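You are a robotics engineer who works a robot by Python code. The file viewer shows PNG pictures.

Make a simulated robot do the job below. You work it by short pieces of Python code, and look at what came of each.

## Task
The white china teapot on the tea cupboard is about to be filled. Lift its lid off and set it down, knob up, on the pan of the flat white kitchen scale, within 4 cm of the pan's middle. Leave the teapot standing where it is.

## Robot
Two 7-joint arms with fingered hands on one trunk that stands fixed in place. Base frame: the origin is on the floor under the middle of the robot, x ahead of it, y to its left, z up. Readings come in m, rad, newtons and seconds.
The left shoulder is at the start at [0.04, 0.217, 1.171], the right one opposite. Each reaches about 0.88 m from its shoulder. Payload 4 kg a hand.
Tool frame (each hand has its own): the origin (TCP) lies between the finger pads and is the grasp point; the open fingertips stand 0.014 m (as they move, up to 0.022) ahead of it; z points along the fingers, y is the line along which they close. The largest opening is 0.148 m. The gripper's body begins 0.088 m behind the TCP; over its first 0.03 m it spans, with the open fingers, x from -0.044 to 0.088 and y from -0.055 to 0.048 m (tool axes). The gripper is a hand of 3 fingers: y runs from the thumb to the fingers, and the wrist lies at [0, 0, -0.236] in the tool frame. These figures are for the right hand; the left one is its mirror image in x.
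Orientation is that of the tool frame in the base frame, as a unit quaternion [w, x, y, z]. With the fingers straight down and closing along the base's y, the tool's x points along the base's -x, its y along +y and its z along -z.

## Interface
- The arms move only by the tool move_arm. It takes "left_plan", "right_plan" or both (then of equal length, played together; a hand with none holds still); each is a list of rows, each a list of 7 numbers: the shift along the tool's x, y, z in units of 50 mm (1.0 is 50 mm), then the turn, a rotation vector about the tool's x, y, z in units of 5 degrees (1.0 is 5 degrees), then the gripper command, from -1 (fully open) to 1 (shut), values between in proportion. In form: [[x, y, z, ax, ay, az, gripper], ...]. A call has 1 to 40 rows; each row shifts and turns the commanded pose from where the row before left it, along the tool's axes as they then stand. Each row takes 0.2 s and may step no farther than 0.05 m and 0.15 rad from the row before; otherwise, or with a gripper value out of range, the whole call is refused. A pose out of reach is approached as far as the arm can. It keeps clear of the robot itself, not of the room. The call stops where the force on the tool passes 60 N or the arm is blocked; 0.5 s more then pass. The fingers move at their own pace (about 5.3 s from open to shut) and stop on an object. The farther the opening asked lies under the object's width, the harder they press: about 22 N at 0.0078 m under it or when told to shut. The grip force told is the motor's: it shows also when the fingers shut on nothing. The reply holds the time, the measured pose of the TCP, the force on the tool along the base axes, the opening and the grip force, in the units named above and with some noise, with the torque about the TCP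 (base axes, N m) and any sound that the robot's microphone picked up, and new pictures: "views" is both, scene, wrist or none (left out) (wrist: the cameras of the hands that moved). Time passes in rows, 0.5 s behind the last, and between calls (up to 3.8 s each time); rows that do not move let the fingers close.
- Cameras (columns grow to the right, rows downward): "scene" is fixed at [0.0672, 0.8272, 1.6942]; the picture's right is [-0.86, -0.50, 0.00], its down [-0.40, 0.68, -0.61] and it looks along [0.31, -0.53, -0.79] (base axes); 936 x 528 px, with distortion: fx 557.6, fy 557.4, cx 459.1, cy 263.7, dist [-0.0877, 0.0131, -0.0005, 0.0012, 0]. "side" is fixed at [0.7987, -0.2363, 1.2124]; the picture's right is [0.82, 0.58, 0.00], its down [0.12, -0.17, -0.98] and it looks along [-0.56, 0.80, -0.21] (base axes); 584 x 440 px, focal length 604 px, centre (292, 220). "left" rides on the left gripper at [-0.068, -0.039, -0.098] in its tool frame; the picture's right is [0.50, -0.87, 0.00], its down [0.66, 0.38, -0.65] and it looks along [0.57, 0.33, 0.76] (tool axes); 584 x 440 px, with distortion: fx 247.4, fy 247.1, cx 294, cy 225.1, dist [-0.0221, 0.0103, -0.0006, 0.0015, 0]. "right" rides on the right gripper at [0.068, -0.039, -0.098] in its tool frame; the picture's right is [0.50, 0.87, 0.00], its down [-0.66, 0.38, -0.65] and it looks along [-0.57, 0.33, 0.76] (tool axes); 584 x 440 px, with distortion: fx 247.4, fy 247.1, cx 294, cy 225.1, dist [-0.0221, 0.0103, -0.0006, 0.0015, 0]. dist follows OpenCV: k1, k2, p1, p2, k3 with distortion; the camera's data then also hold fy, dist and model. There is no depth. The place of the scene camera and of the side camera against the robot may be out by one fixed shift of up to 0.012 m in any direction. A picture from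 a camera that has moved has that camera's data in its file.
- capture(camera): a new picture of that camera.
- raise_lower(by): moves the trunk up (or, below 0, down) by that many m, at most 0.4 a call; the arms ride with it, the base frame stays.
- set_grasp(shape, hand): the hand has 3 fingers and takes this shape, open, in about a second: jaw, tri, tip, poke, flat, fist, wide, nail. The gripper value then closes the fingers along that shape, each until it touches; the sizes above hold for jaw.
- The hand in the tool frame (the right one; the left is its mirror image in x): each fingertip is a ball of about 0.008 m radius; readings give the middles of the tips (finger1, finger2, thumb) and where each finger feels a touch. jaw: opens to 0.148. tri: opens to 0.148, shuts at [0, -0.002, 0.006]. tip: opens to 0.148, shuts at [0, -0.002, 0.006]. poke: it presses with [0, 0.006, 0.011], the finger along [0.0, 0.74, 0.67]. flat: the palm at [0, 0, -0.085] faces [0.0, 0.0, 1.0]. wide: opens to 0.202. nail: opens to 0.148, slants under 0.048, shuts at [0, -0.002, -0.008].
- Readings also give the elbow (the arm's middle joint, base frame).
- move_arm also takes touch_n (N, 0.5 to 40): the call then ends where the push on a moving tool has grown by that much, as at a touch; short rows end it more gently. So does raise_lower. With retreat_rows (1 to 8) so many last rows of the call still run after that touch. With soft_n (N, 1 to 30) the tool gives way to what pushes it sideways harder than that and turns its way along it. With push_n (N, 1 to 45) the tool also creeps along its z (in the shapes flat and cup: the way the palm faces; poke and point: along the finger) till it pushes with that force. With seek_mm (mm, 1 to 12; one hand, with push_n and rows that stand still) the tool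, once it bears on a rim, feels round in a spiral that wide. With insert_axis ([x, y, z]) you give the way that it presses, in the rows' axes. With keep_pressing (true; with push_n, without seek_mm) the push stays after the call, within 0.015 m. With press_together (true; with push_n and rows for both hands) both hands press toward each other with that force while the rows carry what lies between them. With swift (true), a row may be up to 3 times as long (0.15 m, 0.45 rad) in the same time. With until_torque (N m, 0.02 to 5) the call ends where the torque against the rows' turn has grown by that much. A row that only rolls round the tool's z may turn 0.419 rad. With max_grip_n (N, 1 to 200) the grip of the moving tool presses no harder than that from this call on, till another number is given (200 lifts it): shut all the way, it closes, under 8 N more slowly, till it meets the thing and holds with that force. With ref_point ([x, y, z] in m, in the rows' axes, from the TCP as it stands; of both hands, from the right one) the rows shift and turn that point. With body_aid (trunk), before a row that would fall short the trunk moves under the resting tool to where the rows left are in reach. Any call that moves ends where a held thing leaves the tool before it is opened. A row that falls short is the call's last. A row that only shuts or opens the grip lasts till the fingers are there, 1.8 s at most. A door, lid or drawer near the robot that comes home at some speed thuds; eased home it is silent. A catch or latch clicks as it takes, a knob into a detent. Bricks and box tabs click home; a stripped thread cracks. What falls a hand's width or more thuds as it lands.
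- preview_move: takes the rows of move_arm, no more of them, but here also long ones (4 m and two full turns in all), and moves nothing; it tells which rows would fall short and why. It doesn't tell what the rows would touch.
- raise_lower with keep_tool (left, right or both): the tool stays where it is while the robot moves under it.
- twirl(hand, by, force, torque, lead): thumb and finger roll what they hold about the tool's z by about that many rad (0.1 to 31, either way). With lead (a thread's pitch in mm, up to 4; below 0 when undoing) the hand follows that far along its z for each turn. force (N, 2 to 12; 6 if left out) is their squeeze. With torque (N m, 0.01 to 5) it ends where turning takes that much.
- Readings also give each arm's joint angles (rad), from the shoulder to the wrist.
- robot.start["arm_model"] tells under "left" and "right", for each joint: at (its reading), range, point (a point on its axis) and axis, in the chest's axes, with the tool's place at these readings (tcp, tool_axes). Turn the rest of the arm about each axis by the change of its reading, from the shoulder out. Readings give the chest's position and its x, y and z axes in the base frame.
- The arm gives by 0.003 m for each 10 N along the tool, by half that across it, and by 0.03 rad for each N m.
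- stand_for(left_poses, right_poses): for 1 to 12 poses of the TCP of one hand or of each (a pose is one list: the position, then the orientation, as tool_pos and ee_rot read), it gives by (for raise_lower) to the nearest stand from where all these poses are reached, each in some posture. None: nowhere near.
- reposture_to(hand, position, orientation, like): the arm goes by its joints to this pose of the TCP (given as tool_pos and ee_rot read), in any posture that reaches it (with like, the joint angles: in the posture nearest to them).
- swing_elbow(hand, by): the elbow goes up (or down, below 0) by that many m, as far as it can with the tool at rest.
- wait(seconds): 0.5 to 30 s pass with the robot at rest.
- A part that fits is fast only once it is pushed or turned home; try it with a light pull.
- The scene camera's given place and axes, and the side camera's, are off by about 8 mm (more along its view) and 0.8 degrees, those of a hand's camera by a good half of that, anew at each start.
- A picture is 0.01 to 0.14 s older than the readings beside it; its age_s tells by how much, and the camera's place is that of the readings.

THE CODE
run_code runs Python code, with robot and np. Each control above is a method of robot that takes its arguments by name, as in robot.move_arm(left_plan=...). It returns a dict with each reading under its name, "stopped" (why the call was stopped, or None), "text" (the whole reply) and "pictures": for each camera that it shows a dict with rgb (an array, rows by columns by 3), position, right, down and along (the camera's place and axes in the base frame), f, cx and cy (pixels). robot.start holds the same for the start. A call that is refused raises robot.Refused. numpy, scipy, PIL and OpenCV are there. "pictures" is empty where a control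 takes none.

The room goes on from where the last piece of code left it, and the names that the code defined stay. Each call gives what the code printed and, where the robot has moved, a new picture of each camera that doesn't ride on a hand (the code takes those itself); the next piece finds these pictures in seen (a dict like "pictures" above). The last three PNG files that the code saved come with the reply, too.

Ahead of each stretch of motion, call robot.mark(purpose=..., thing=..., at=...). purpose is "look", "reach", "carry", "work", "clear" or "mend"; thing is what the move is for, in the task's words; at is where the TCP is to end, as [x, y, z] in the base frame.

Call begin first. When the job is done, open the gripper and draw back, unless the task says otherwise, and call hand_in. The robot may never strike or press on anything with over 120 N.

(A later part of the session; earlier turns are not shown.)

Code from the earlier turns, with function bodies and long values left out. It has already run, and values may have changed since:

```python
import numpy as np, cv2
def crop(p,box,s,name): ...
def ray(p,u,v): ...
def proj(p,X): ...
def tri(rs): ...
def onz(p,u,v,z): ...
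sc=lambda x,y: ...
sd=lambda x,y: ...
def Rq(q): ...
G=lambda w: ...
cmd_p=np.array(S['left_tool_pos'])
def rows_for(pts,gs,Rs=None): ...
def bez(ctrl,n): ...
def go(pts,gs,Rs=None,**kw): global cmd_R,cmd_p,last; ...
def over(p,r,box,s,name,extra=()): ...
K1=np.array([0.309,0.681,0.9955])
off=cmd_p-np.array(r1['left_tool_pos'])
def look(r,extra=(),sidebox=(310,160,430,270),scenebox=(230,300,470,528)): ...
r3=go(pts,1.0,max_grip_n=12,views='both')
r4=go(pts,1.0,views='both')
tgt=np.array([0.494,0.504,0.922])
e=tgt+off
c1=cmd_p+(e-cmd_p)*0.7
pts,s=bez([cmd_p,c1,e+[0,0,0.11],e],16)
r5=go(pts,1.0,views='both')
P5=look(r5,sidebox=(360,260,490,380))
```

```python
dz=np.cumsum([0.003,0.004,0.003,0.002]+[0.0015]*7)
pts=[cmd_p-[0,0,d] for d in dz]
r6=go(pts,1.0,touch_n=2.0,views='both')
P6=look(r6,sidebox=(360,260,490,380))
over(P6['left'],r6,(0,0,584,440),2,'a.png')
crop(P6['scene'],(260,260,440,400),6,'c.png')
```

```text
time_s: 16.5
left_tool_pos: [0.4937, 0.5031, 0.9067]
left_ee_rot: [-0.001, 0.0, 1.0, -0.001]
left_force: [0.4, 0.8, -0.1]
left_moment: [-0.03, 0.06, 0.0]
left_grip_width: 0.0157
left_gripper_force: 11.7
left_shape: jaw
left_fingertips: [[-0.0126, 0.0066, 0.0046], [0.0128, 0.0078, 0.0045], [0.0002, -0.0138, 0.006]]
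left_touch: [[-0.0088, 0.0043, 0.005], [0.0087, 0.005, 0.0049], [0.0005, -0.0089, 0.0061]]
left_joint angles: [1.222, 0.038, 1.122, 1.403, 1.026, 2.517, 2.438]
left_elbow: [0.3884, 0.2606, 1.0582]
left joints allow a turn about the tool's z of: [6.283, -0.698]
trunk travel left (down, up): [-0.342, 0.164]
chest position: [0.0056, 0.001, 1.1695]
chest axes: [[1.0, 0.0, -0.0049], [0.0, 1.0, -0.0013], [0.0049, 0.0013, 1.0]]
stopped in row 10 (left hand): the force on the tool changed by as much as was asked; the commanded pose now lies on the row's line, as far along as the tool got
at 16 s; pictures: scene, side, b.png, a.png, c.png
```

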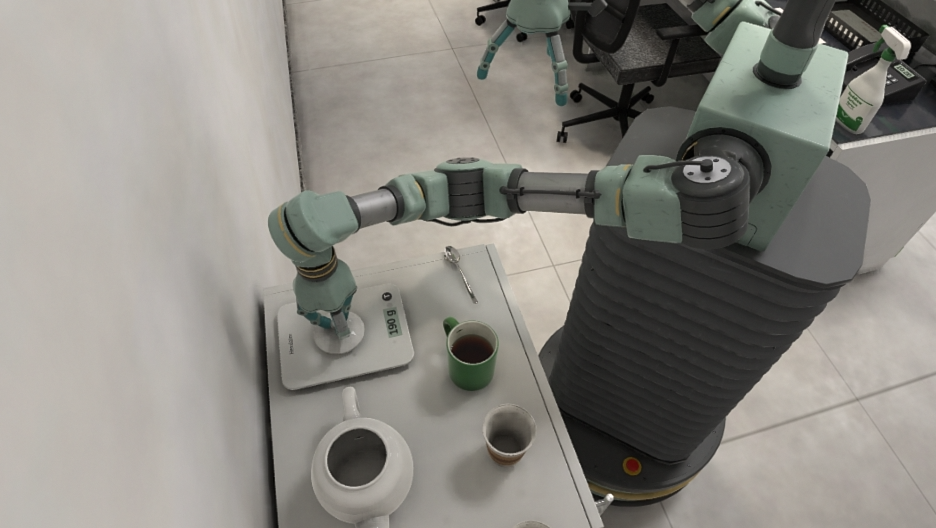

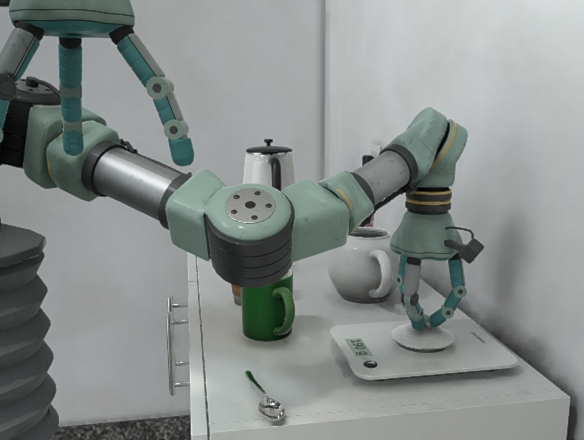

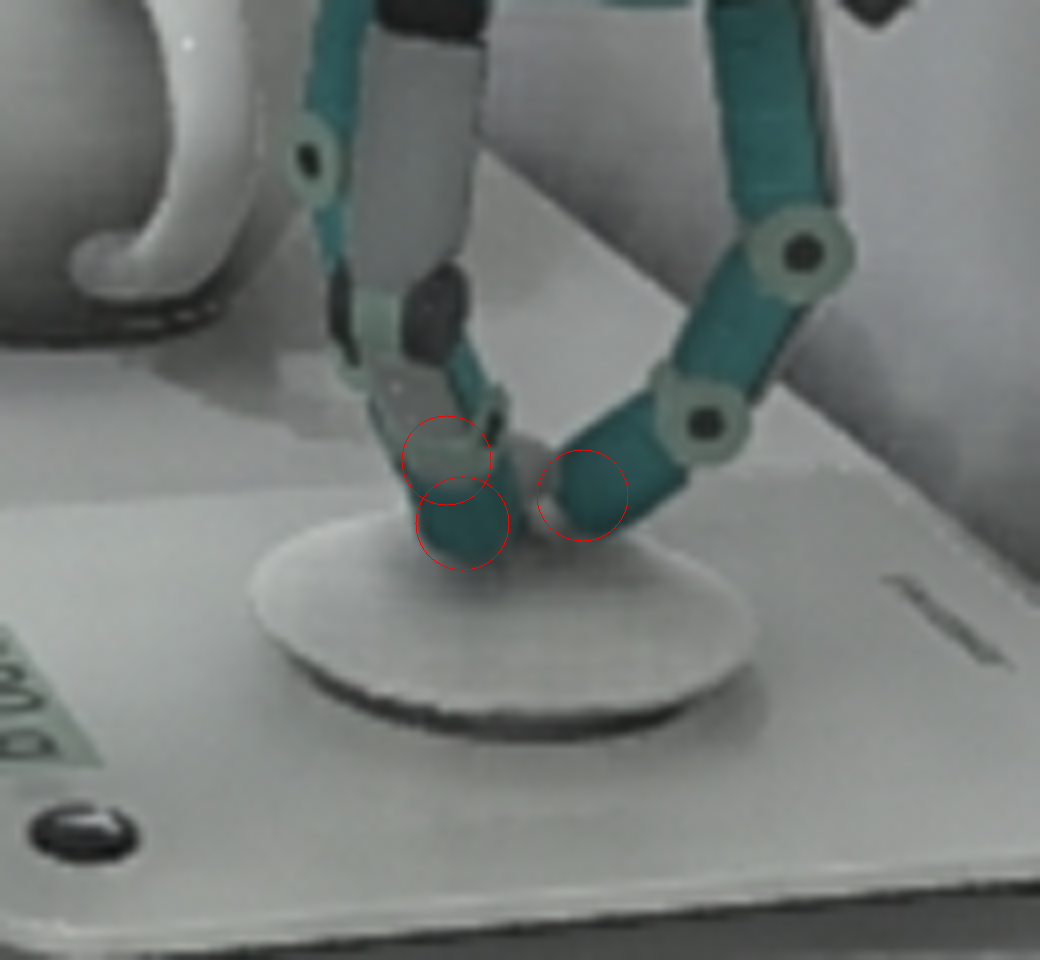

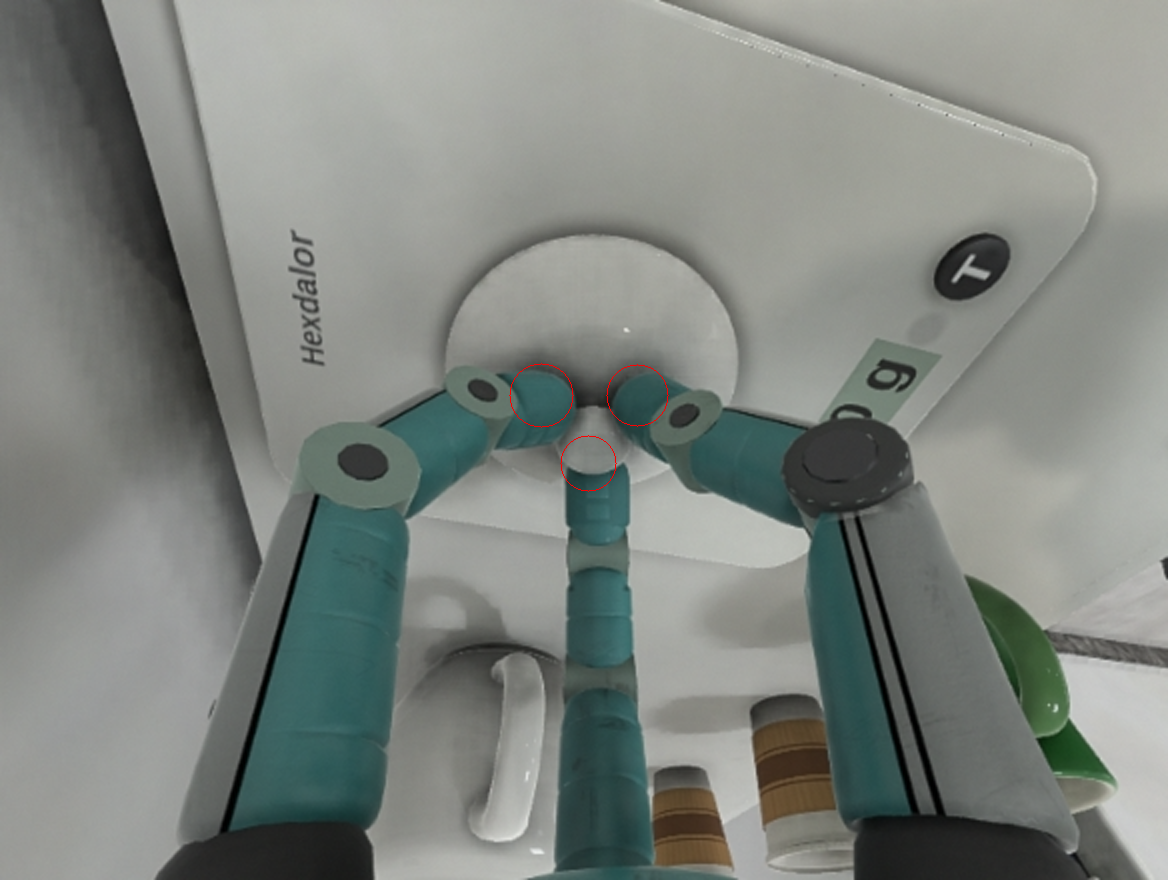

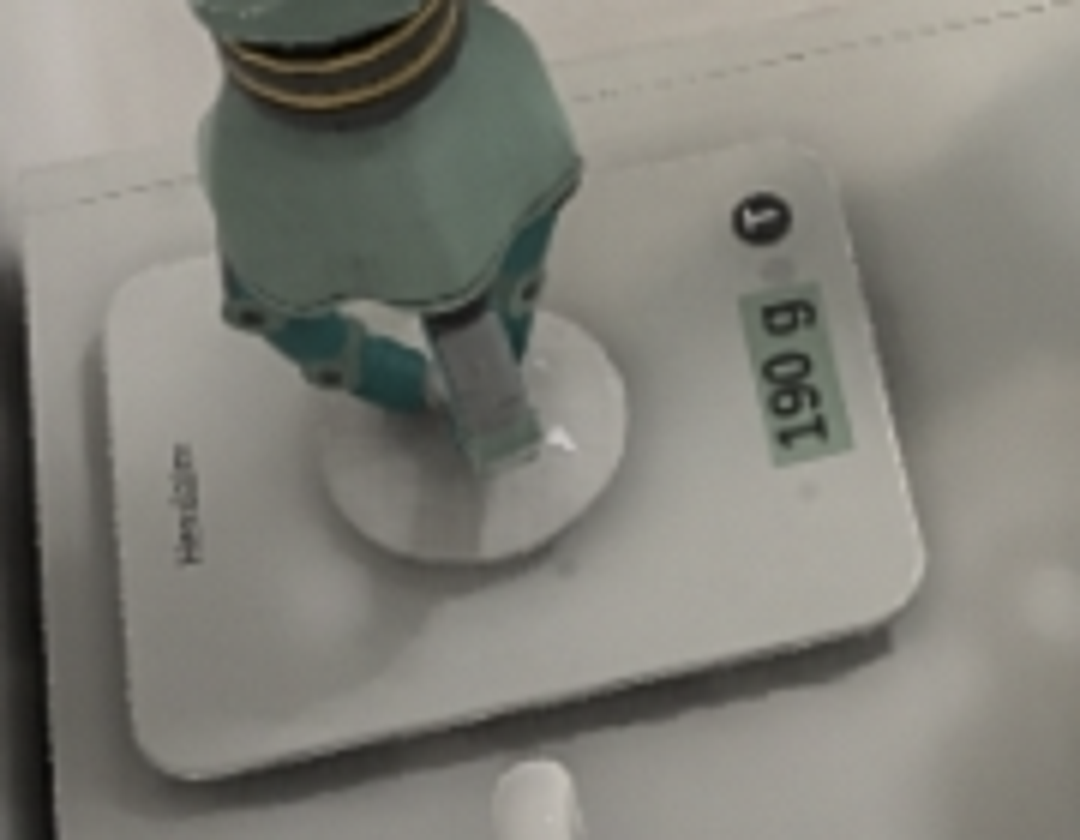

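```python
tgt=np.array([0.455,0.475,1.07])
robot.mark(purpose='clear',thing="the teapot's lid",at=tgt.tolist())
up,s=bez([cmd_p,cmd_p+[0,0,0.11],tgt],13)
pts=[cmd_p.copy()]*2+list(up)
gs=[G(0.042)]*2+[-1.0]*len(up)
r7=go(pts,gs,views='both')
P7={c:robot.capture(camera=c)['pictures'][c] for c in ['scene','side','left']}
crop(P7['scene'],(260,260,560,528),4,'a.png')
crop(P7['side'],(300,190,540,400),5,'b.png')
crop(P7['left'],(0,0,584,440),2,'c.png')
```

```text
time_s: 20.7
left_tool_pos: [0.4551, 0.475, 1.0696]
left_ee_rot: [-0.001, 0.0, 1.0, 0.0]
left_force: [0.1, -0.6, -0.4]
left_moment: [-0.01, 0.0, 0.01]
left_grip_width: 0.1464
left_gripper_force: 0.0
left_shape: jaw
left_fingertips: [[-0.0718, 0.0409, 0.0058], [0.0706, 0.0412, 0.0058], [0.0004, -0.0824, 0.0056]]
left_joint angles: [1.649, -0.077, 1.222, 1.56, 0.515, 2.494, 2.222]
left_elbow: [0.4045, 0.2168, 1.2104]
left joints allow a turn about the tool's z of: [6.283, -1.047]
trunk travel left (down, up): [-0.342, 0.164]
chest position: [0.0054, 0.0009, 1.1695]
chest axes: [[1.0, 0.0, -0.0047], [0.0, 1.0, -0.0012], [0.0047, 0.0012, 1.0]]
at 21 s; pictures: scene, side, a.png, b.png, c.png
```

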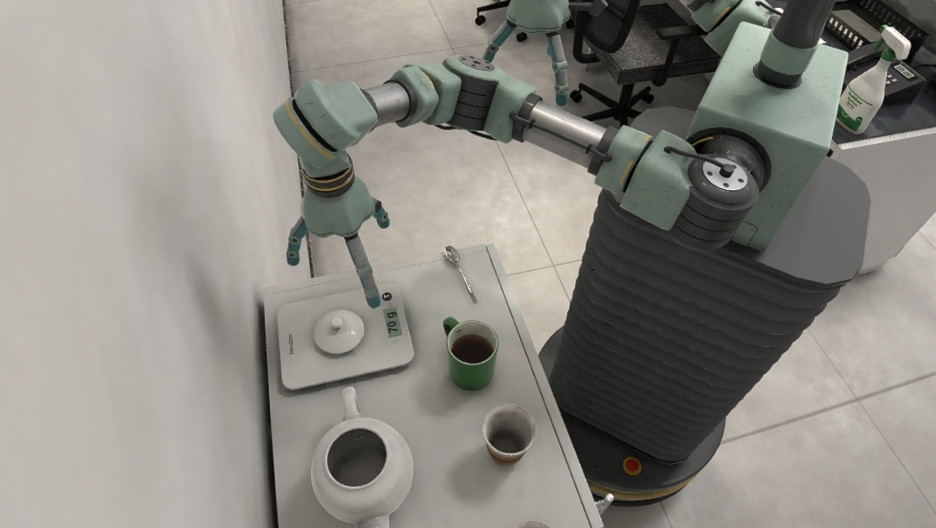

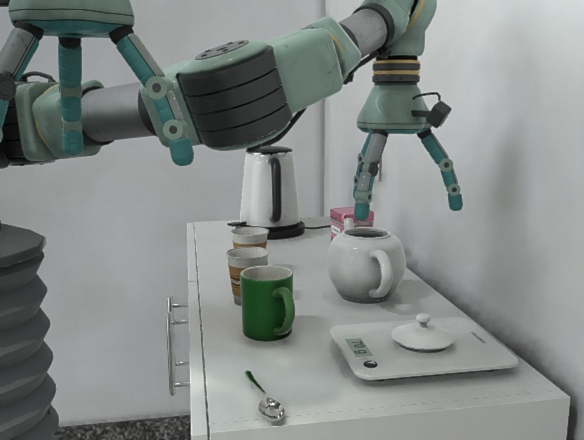

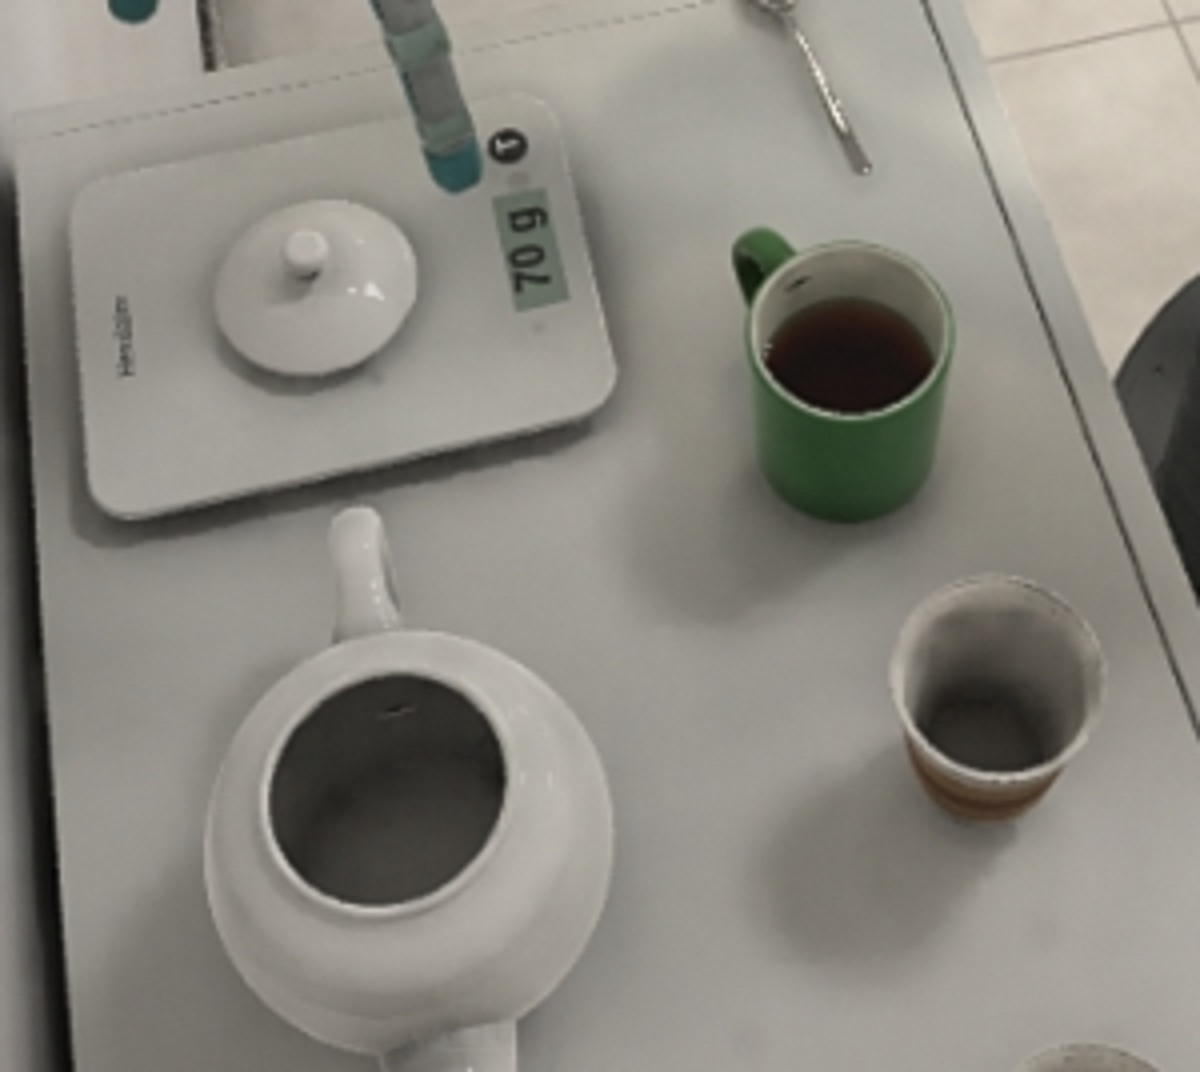

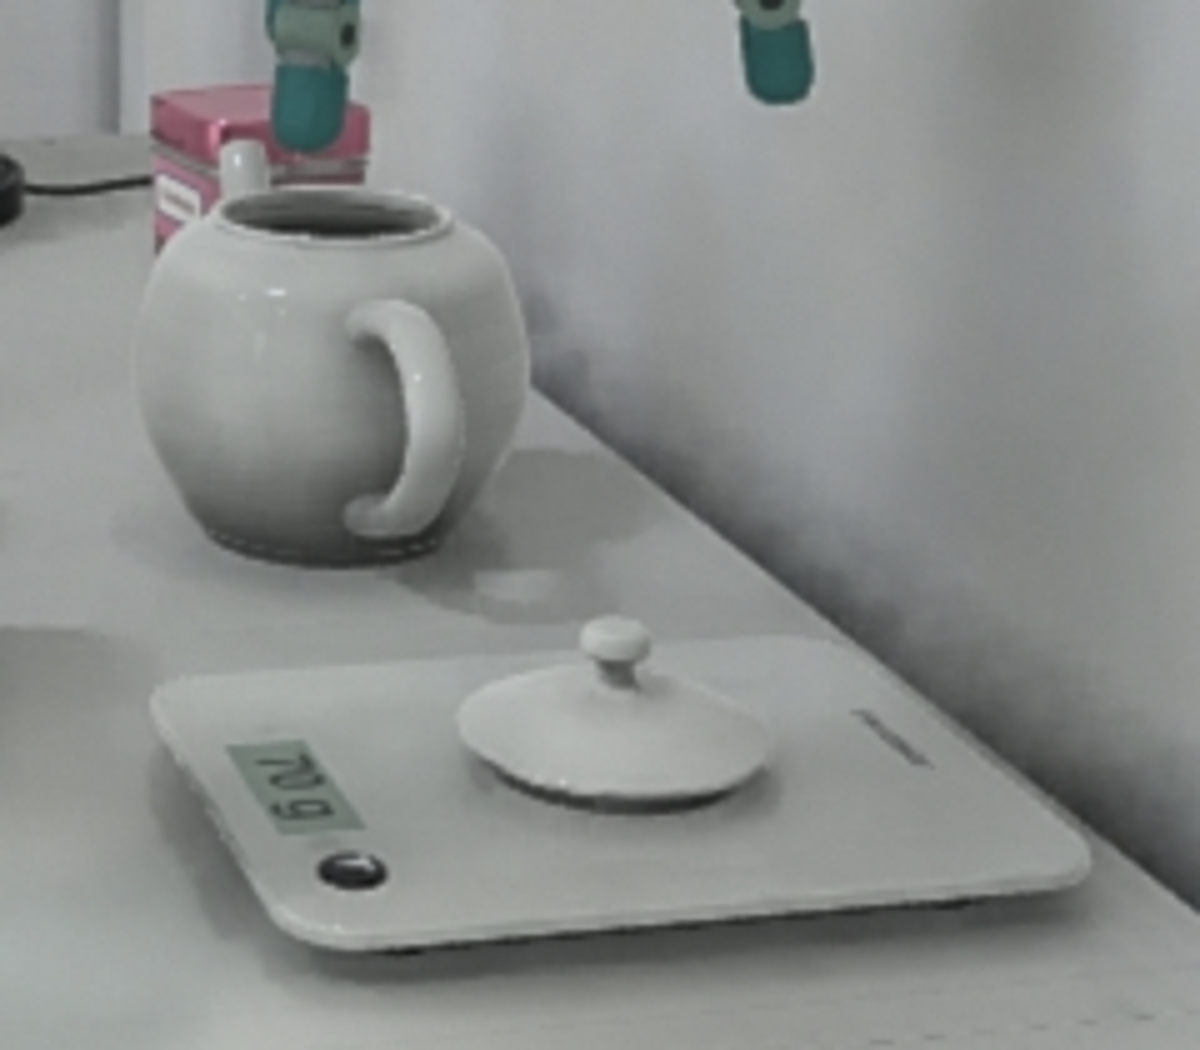

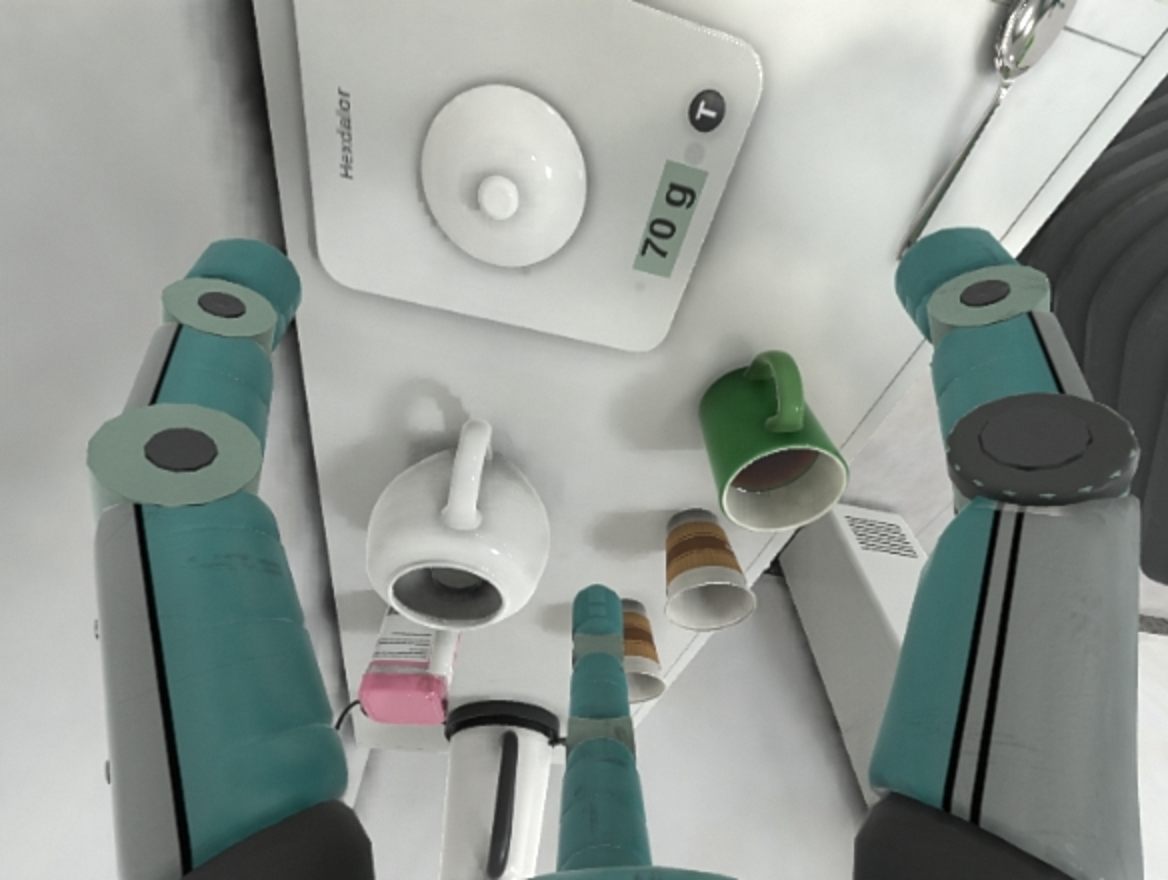

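```python
X,e=tri([ray(P7['scene'],*sc(305,249)),ray(P7['side'],*sd(615,639))])
print(X,e,np.linalg.norm(X[:2]-[0.4875,0.5046]))
print({k:v for k,v in r7.items() if k in('right_tool_pos','right_force','stopped')})
```

```text
[0.49117282 0.50981684 0.90413562] [0.0008323551061465058, 0.0008323551061462908] 0.006380046636625812
{'stopped': None, 'right_tool_pos': [0.3777, 0.0606, 1.1669], 'right_force': [0.4, -0.4, -0.2]}
at 21 s; pictures: none, as the robot has not moved
```

Request:
hand_in()

```text
Handed in.
```

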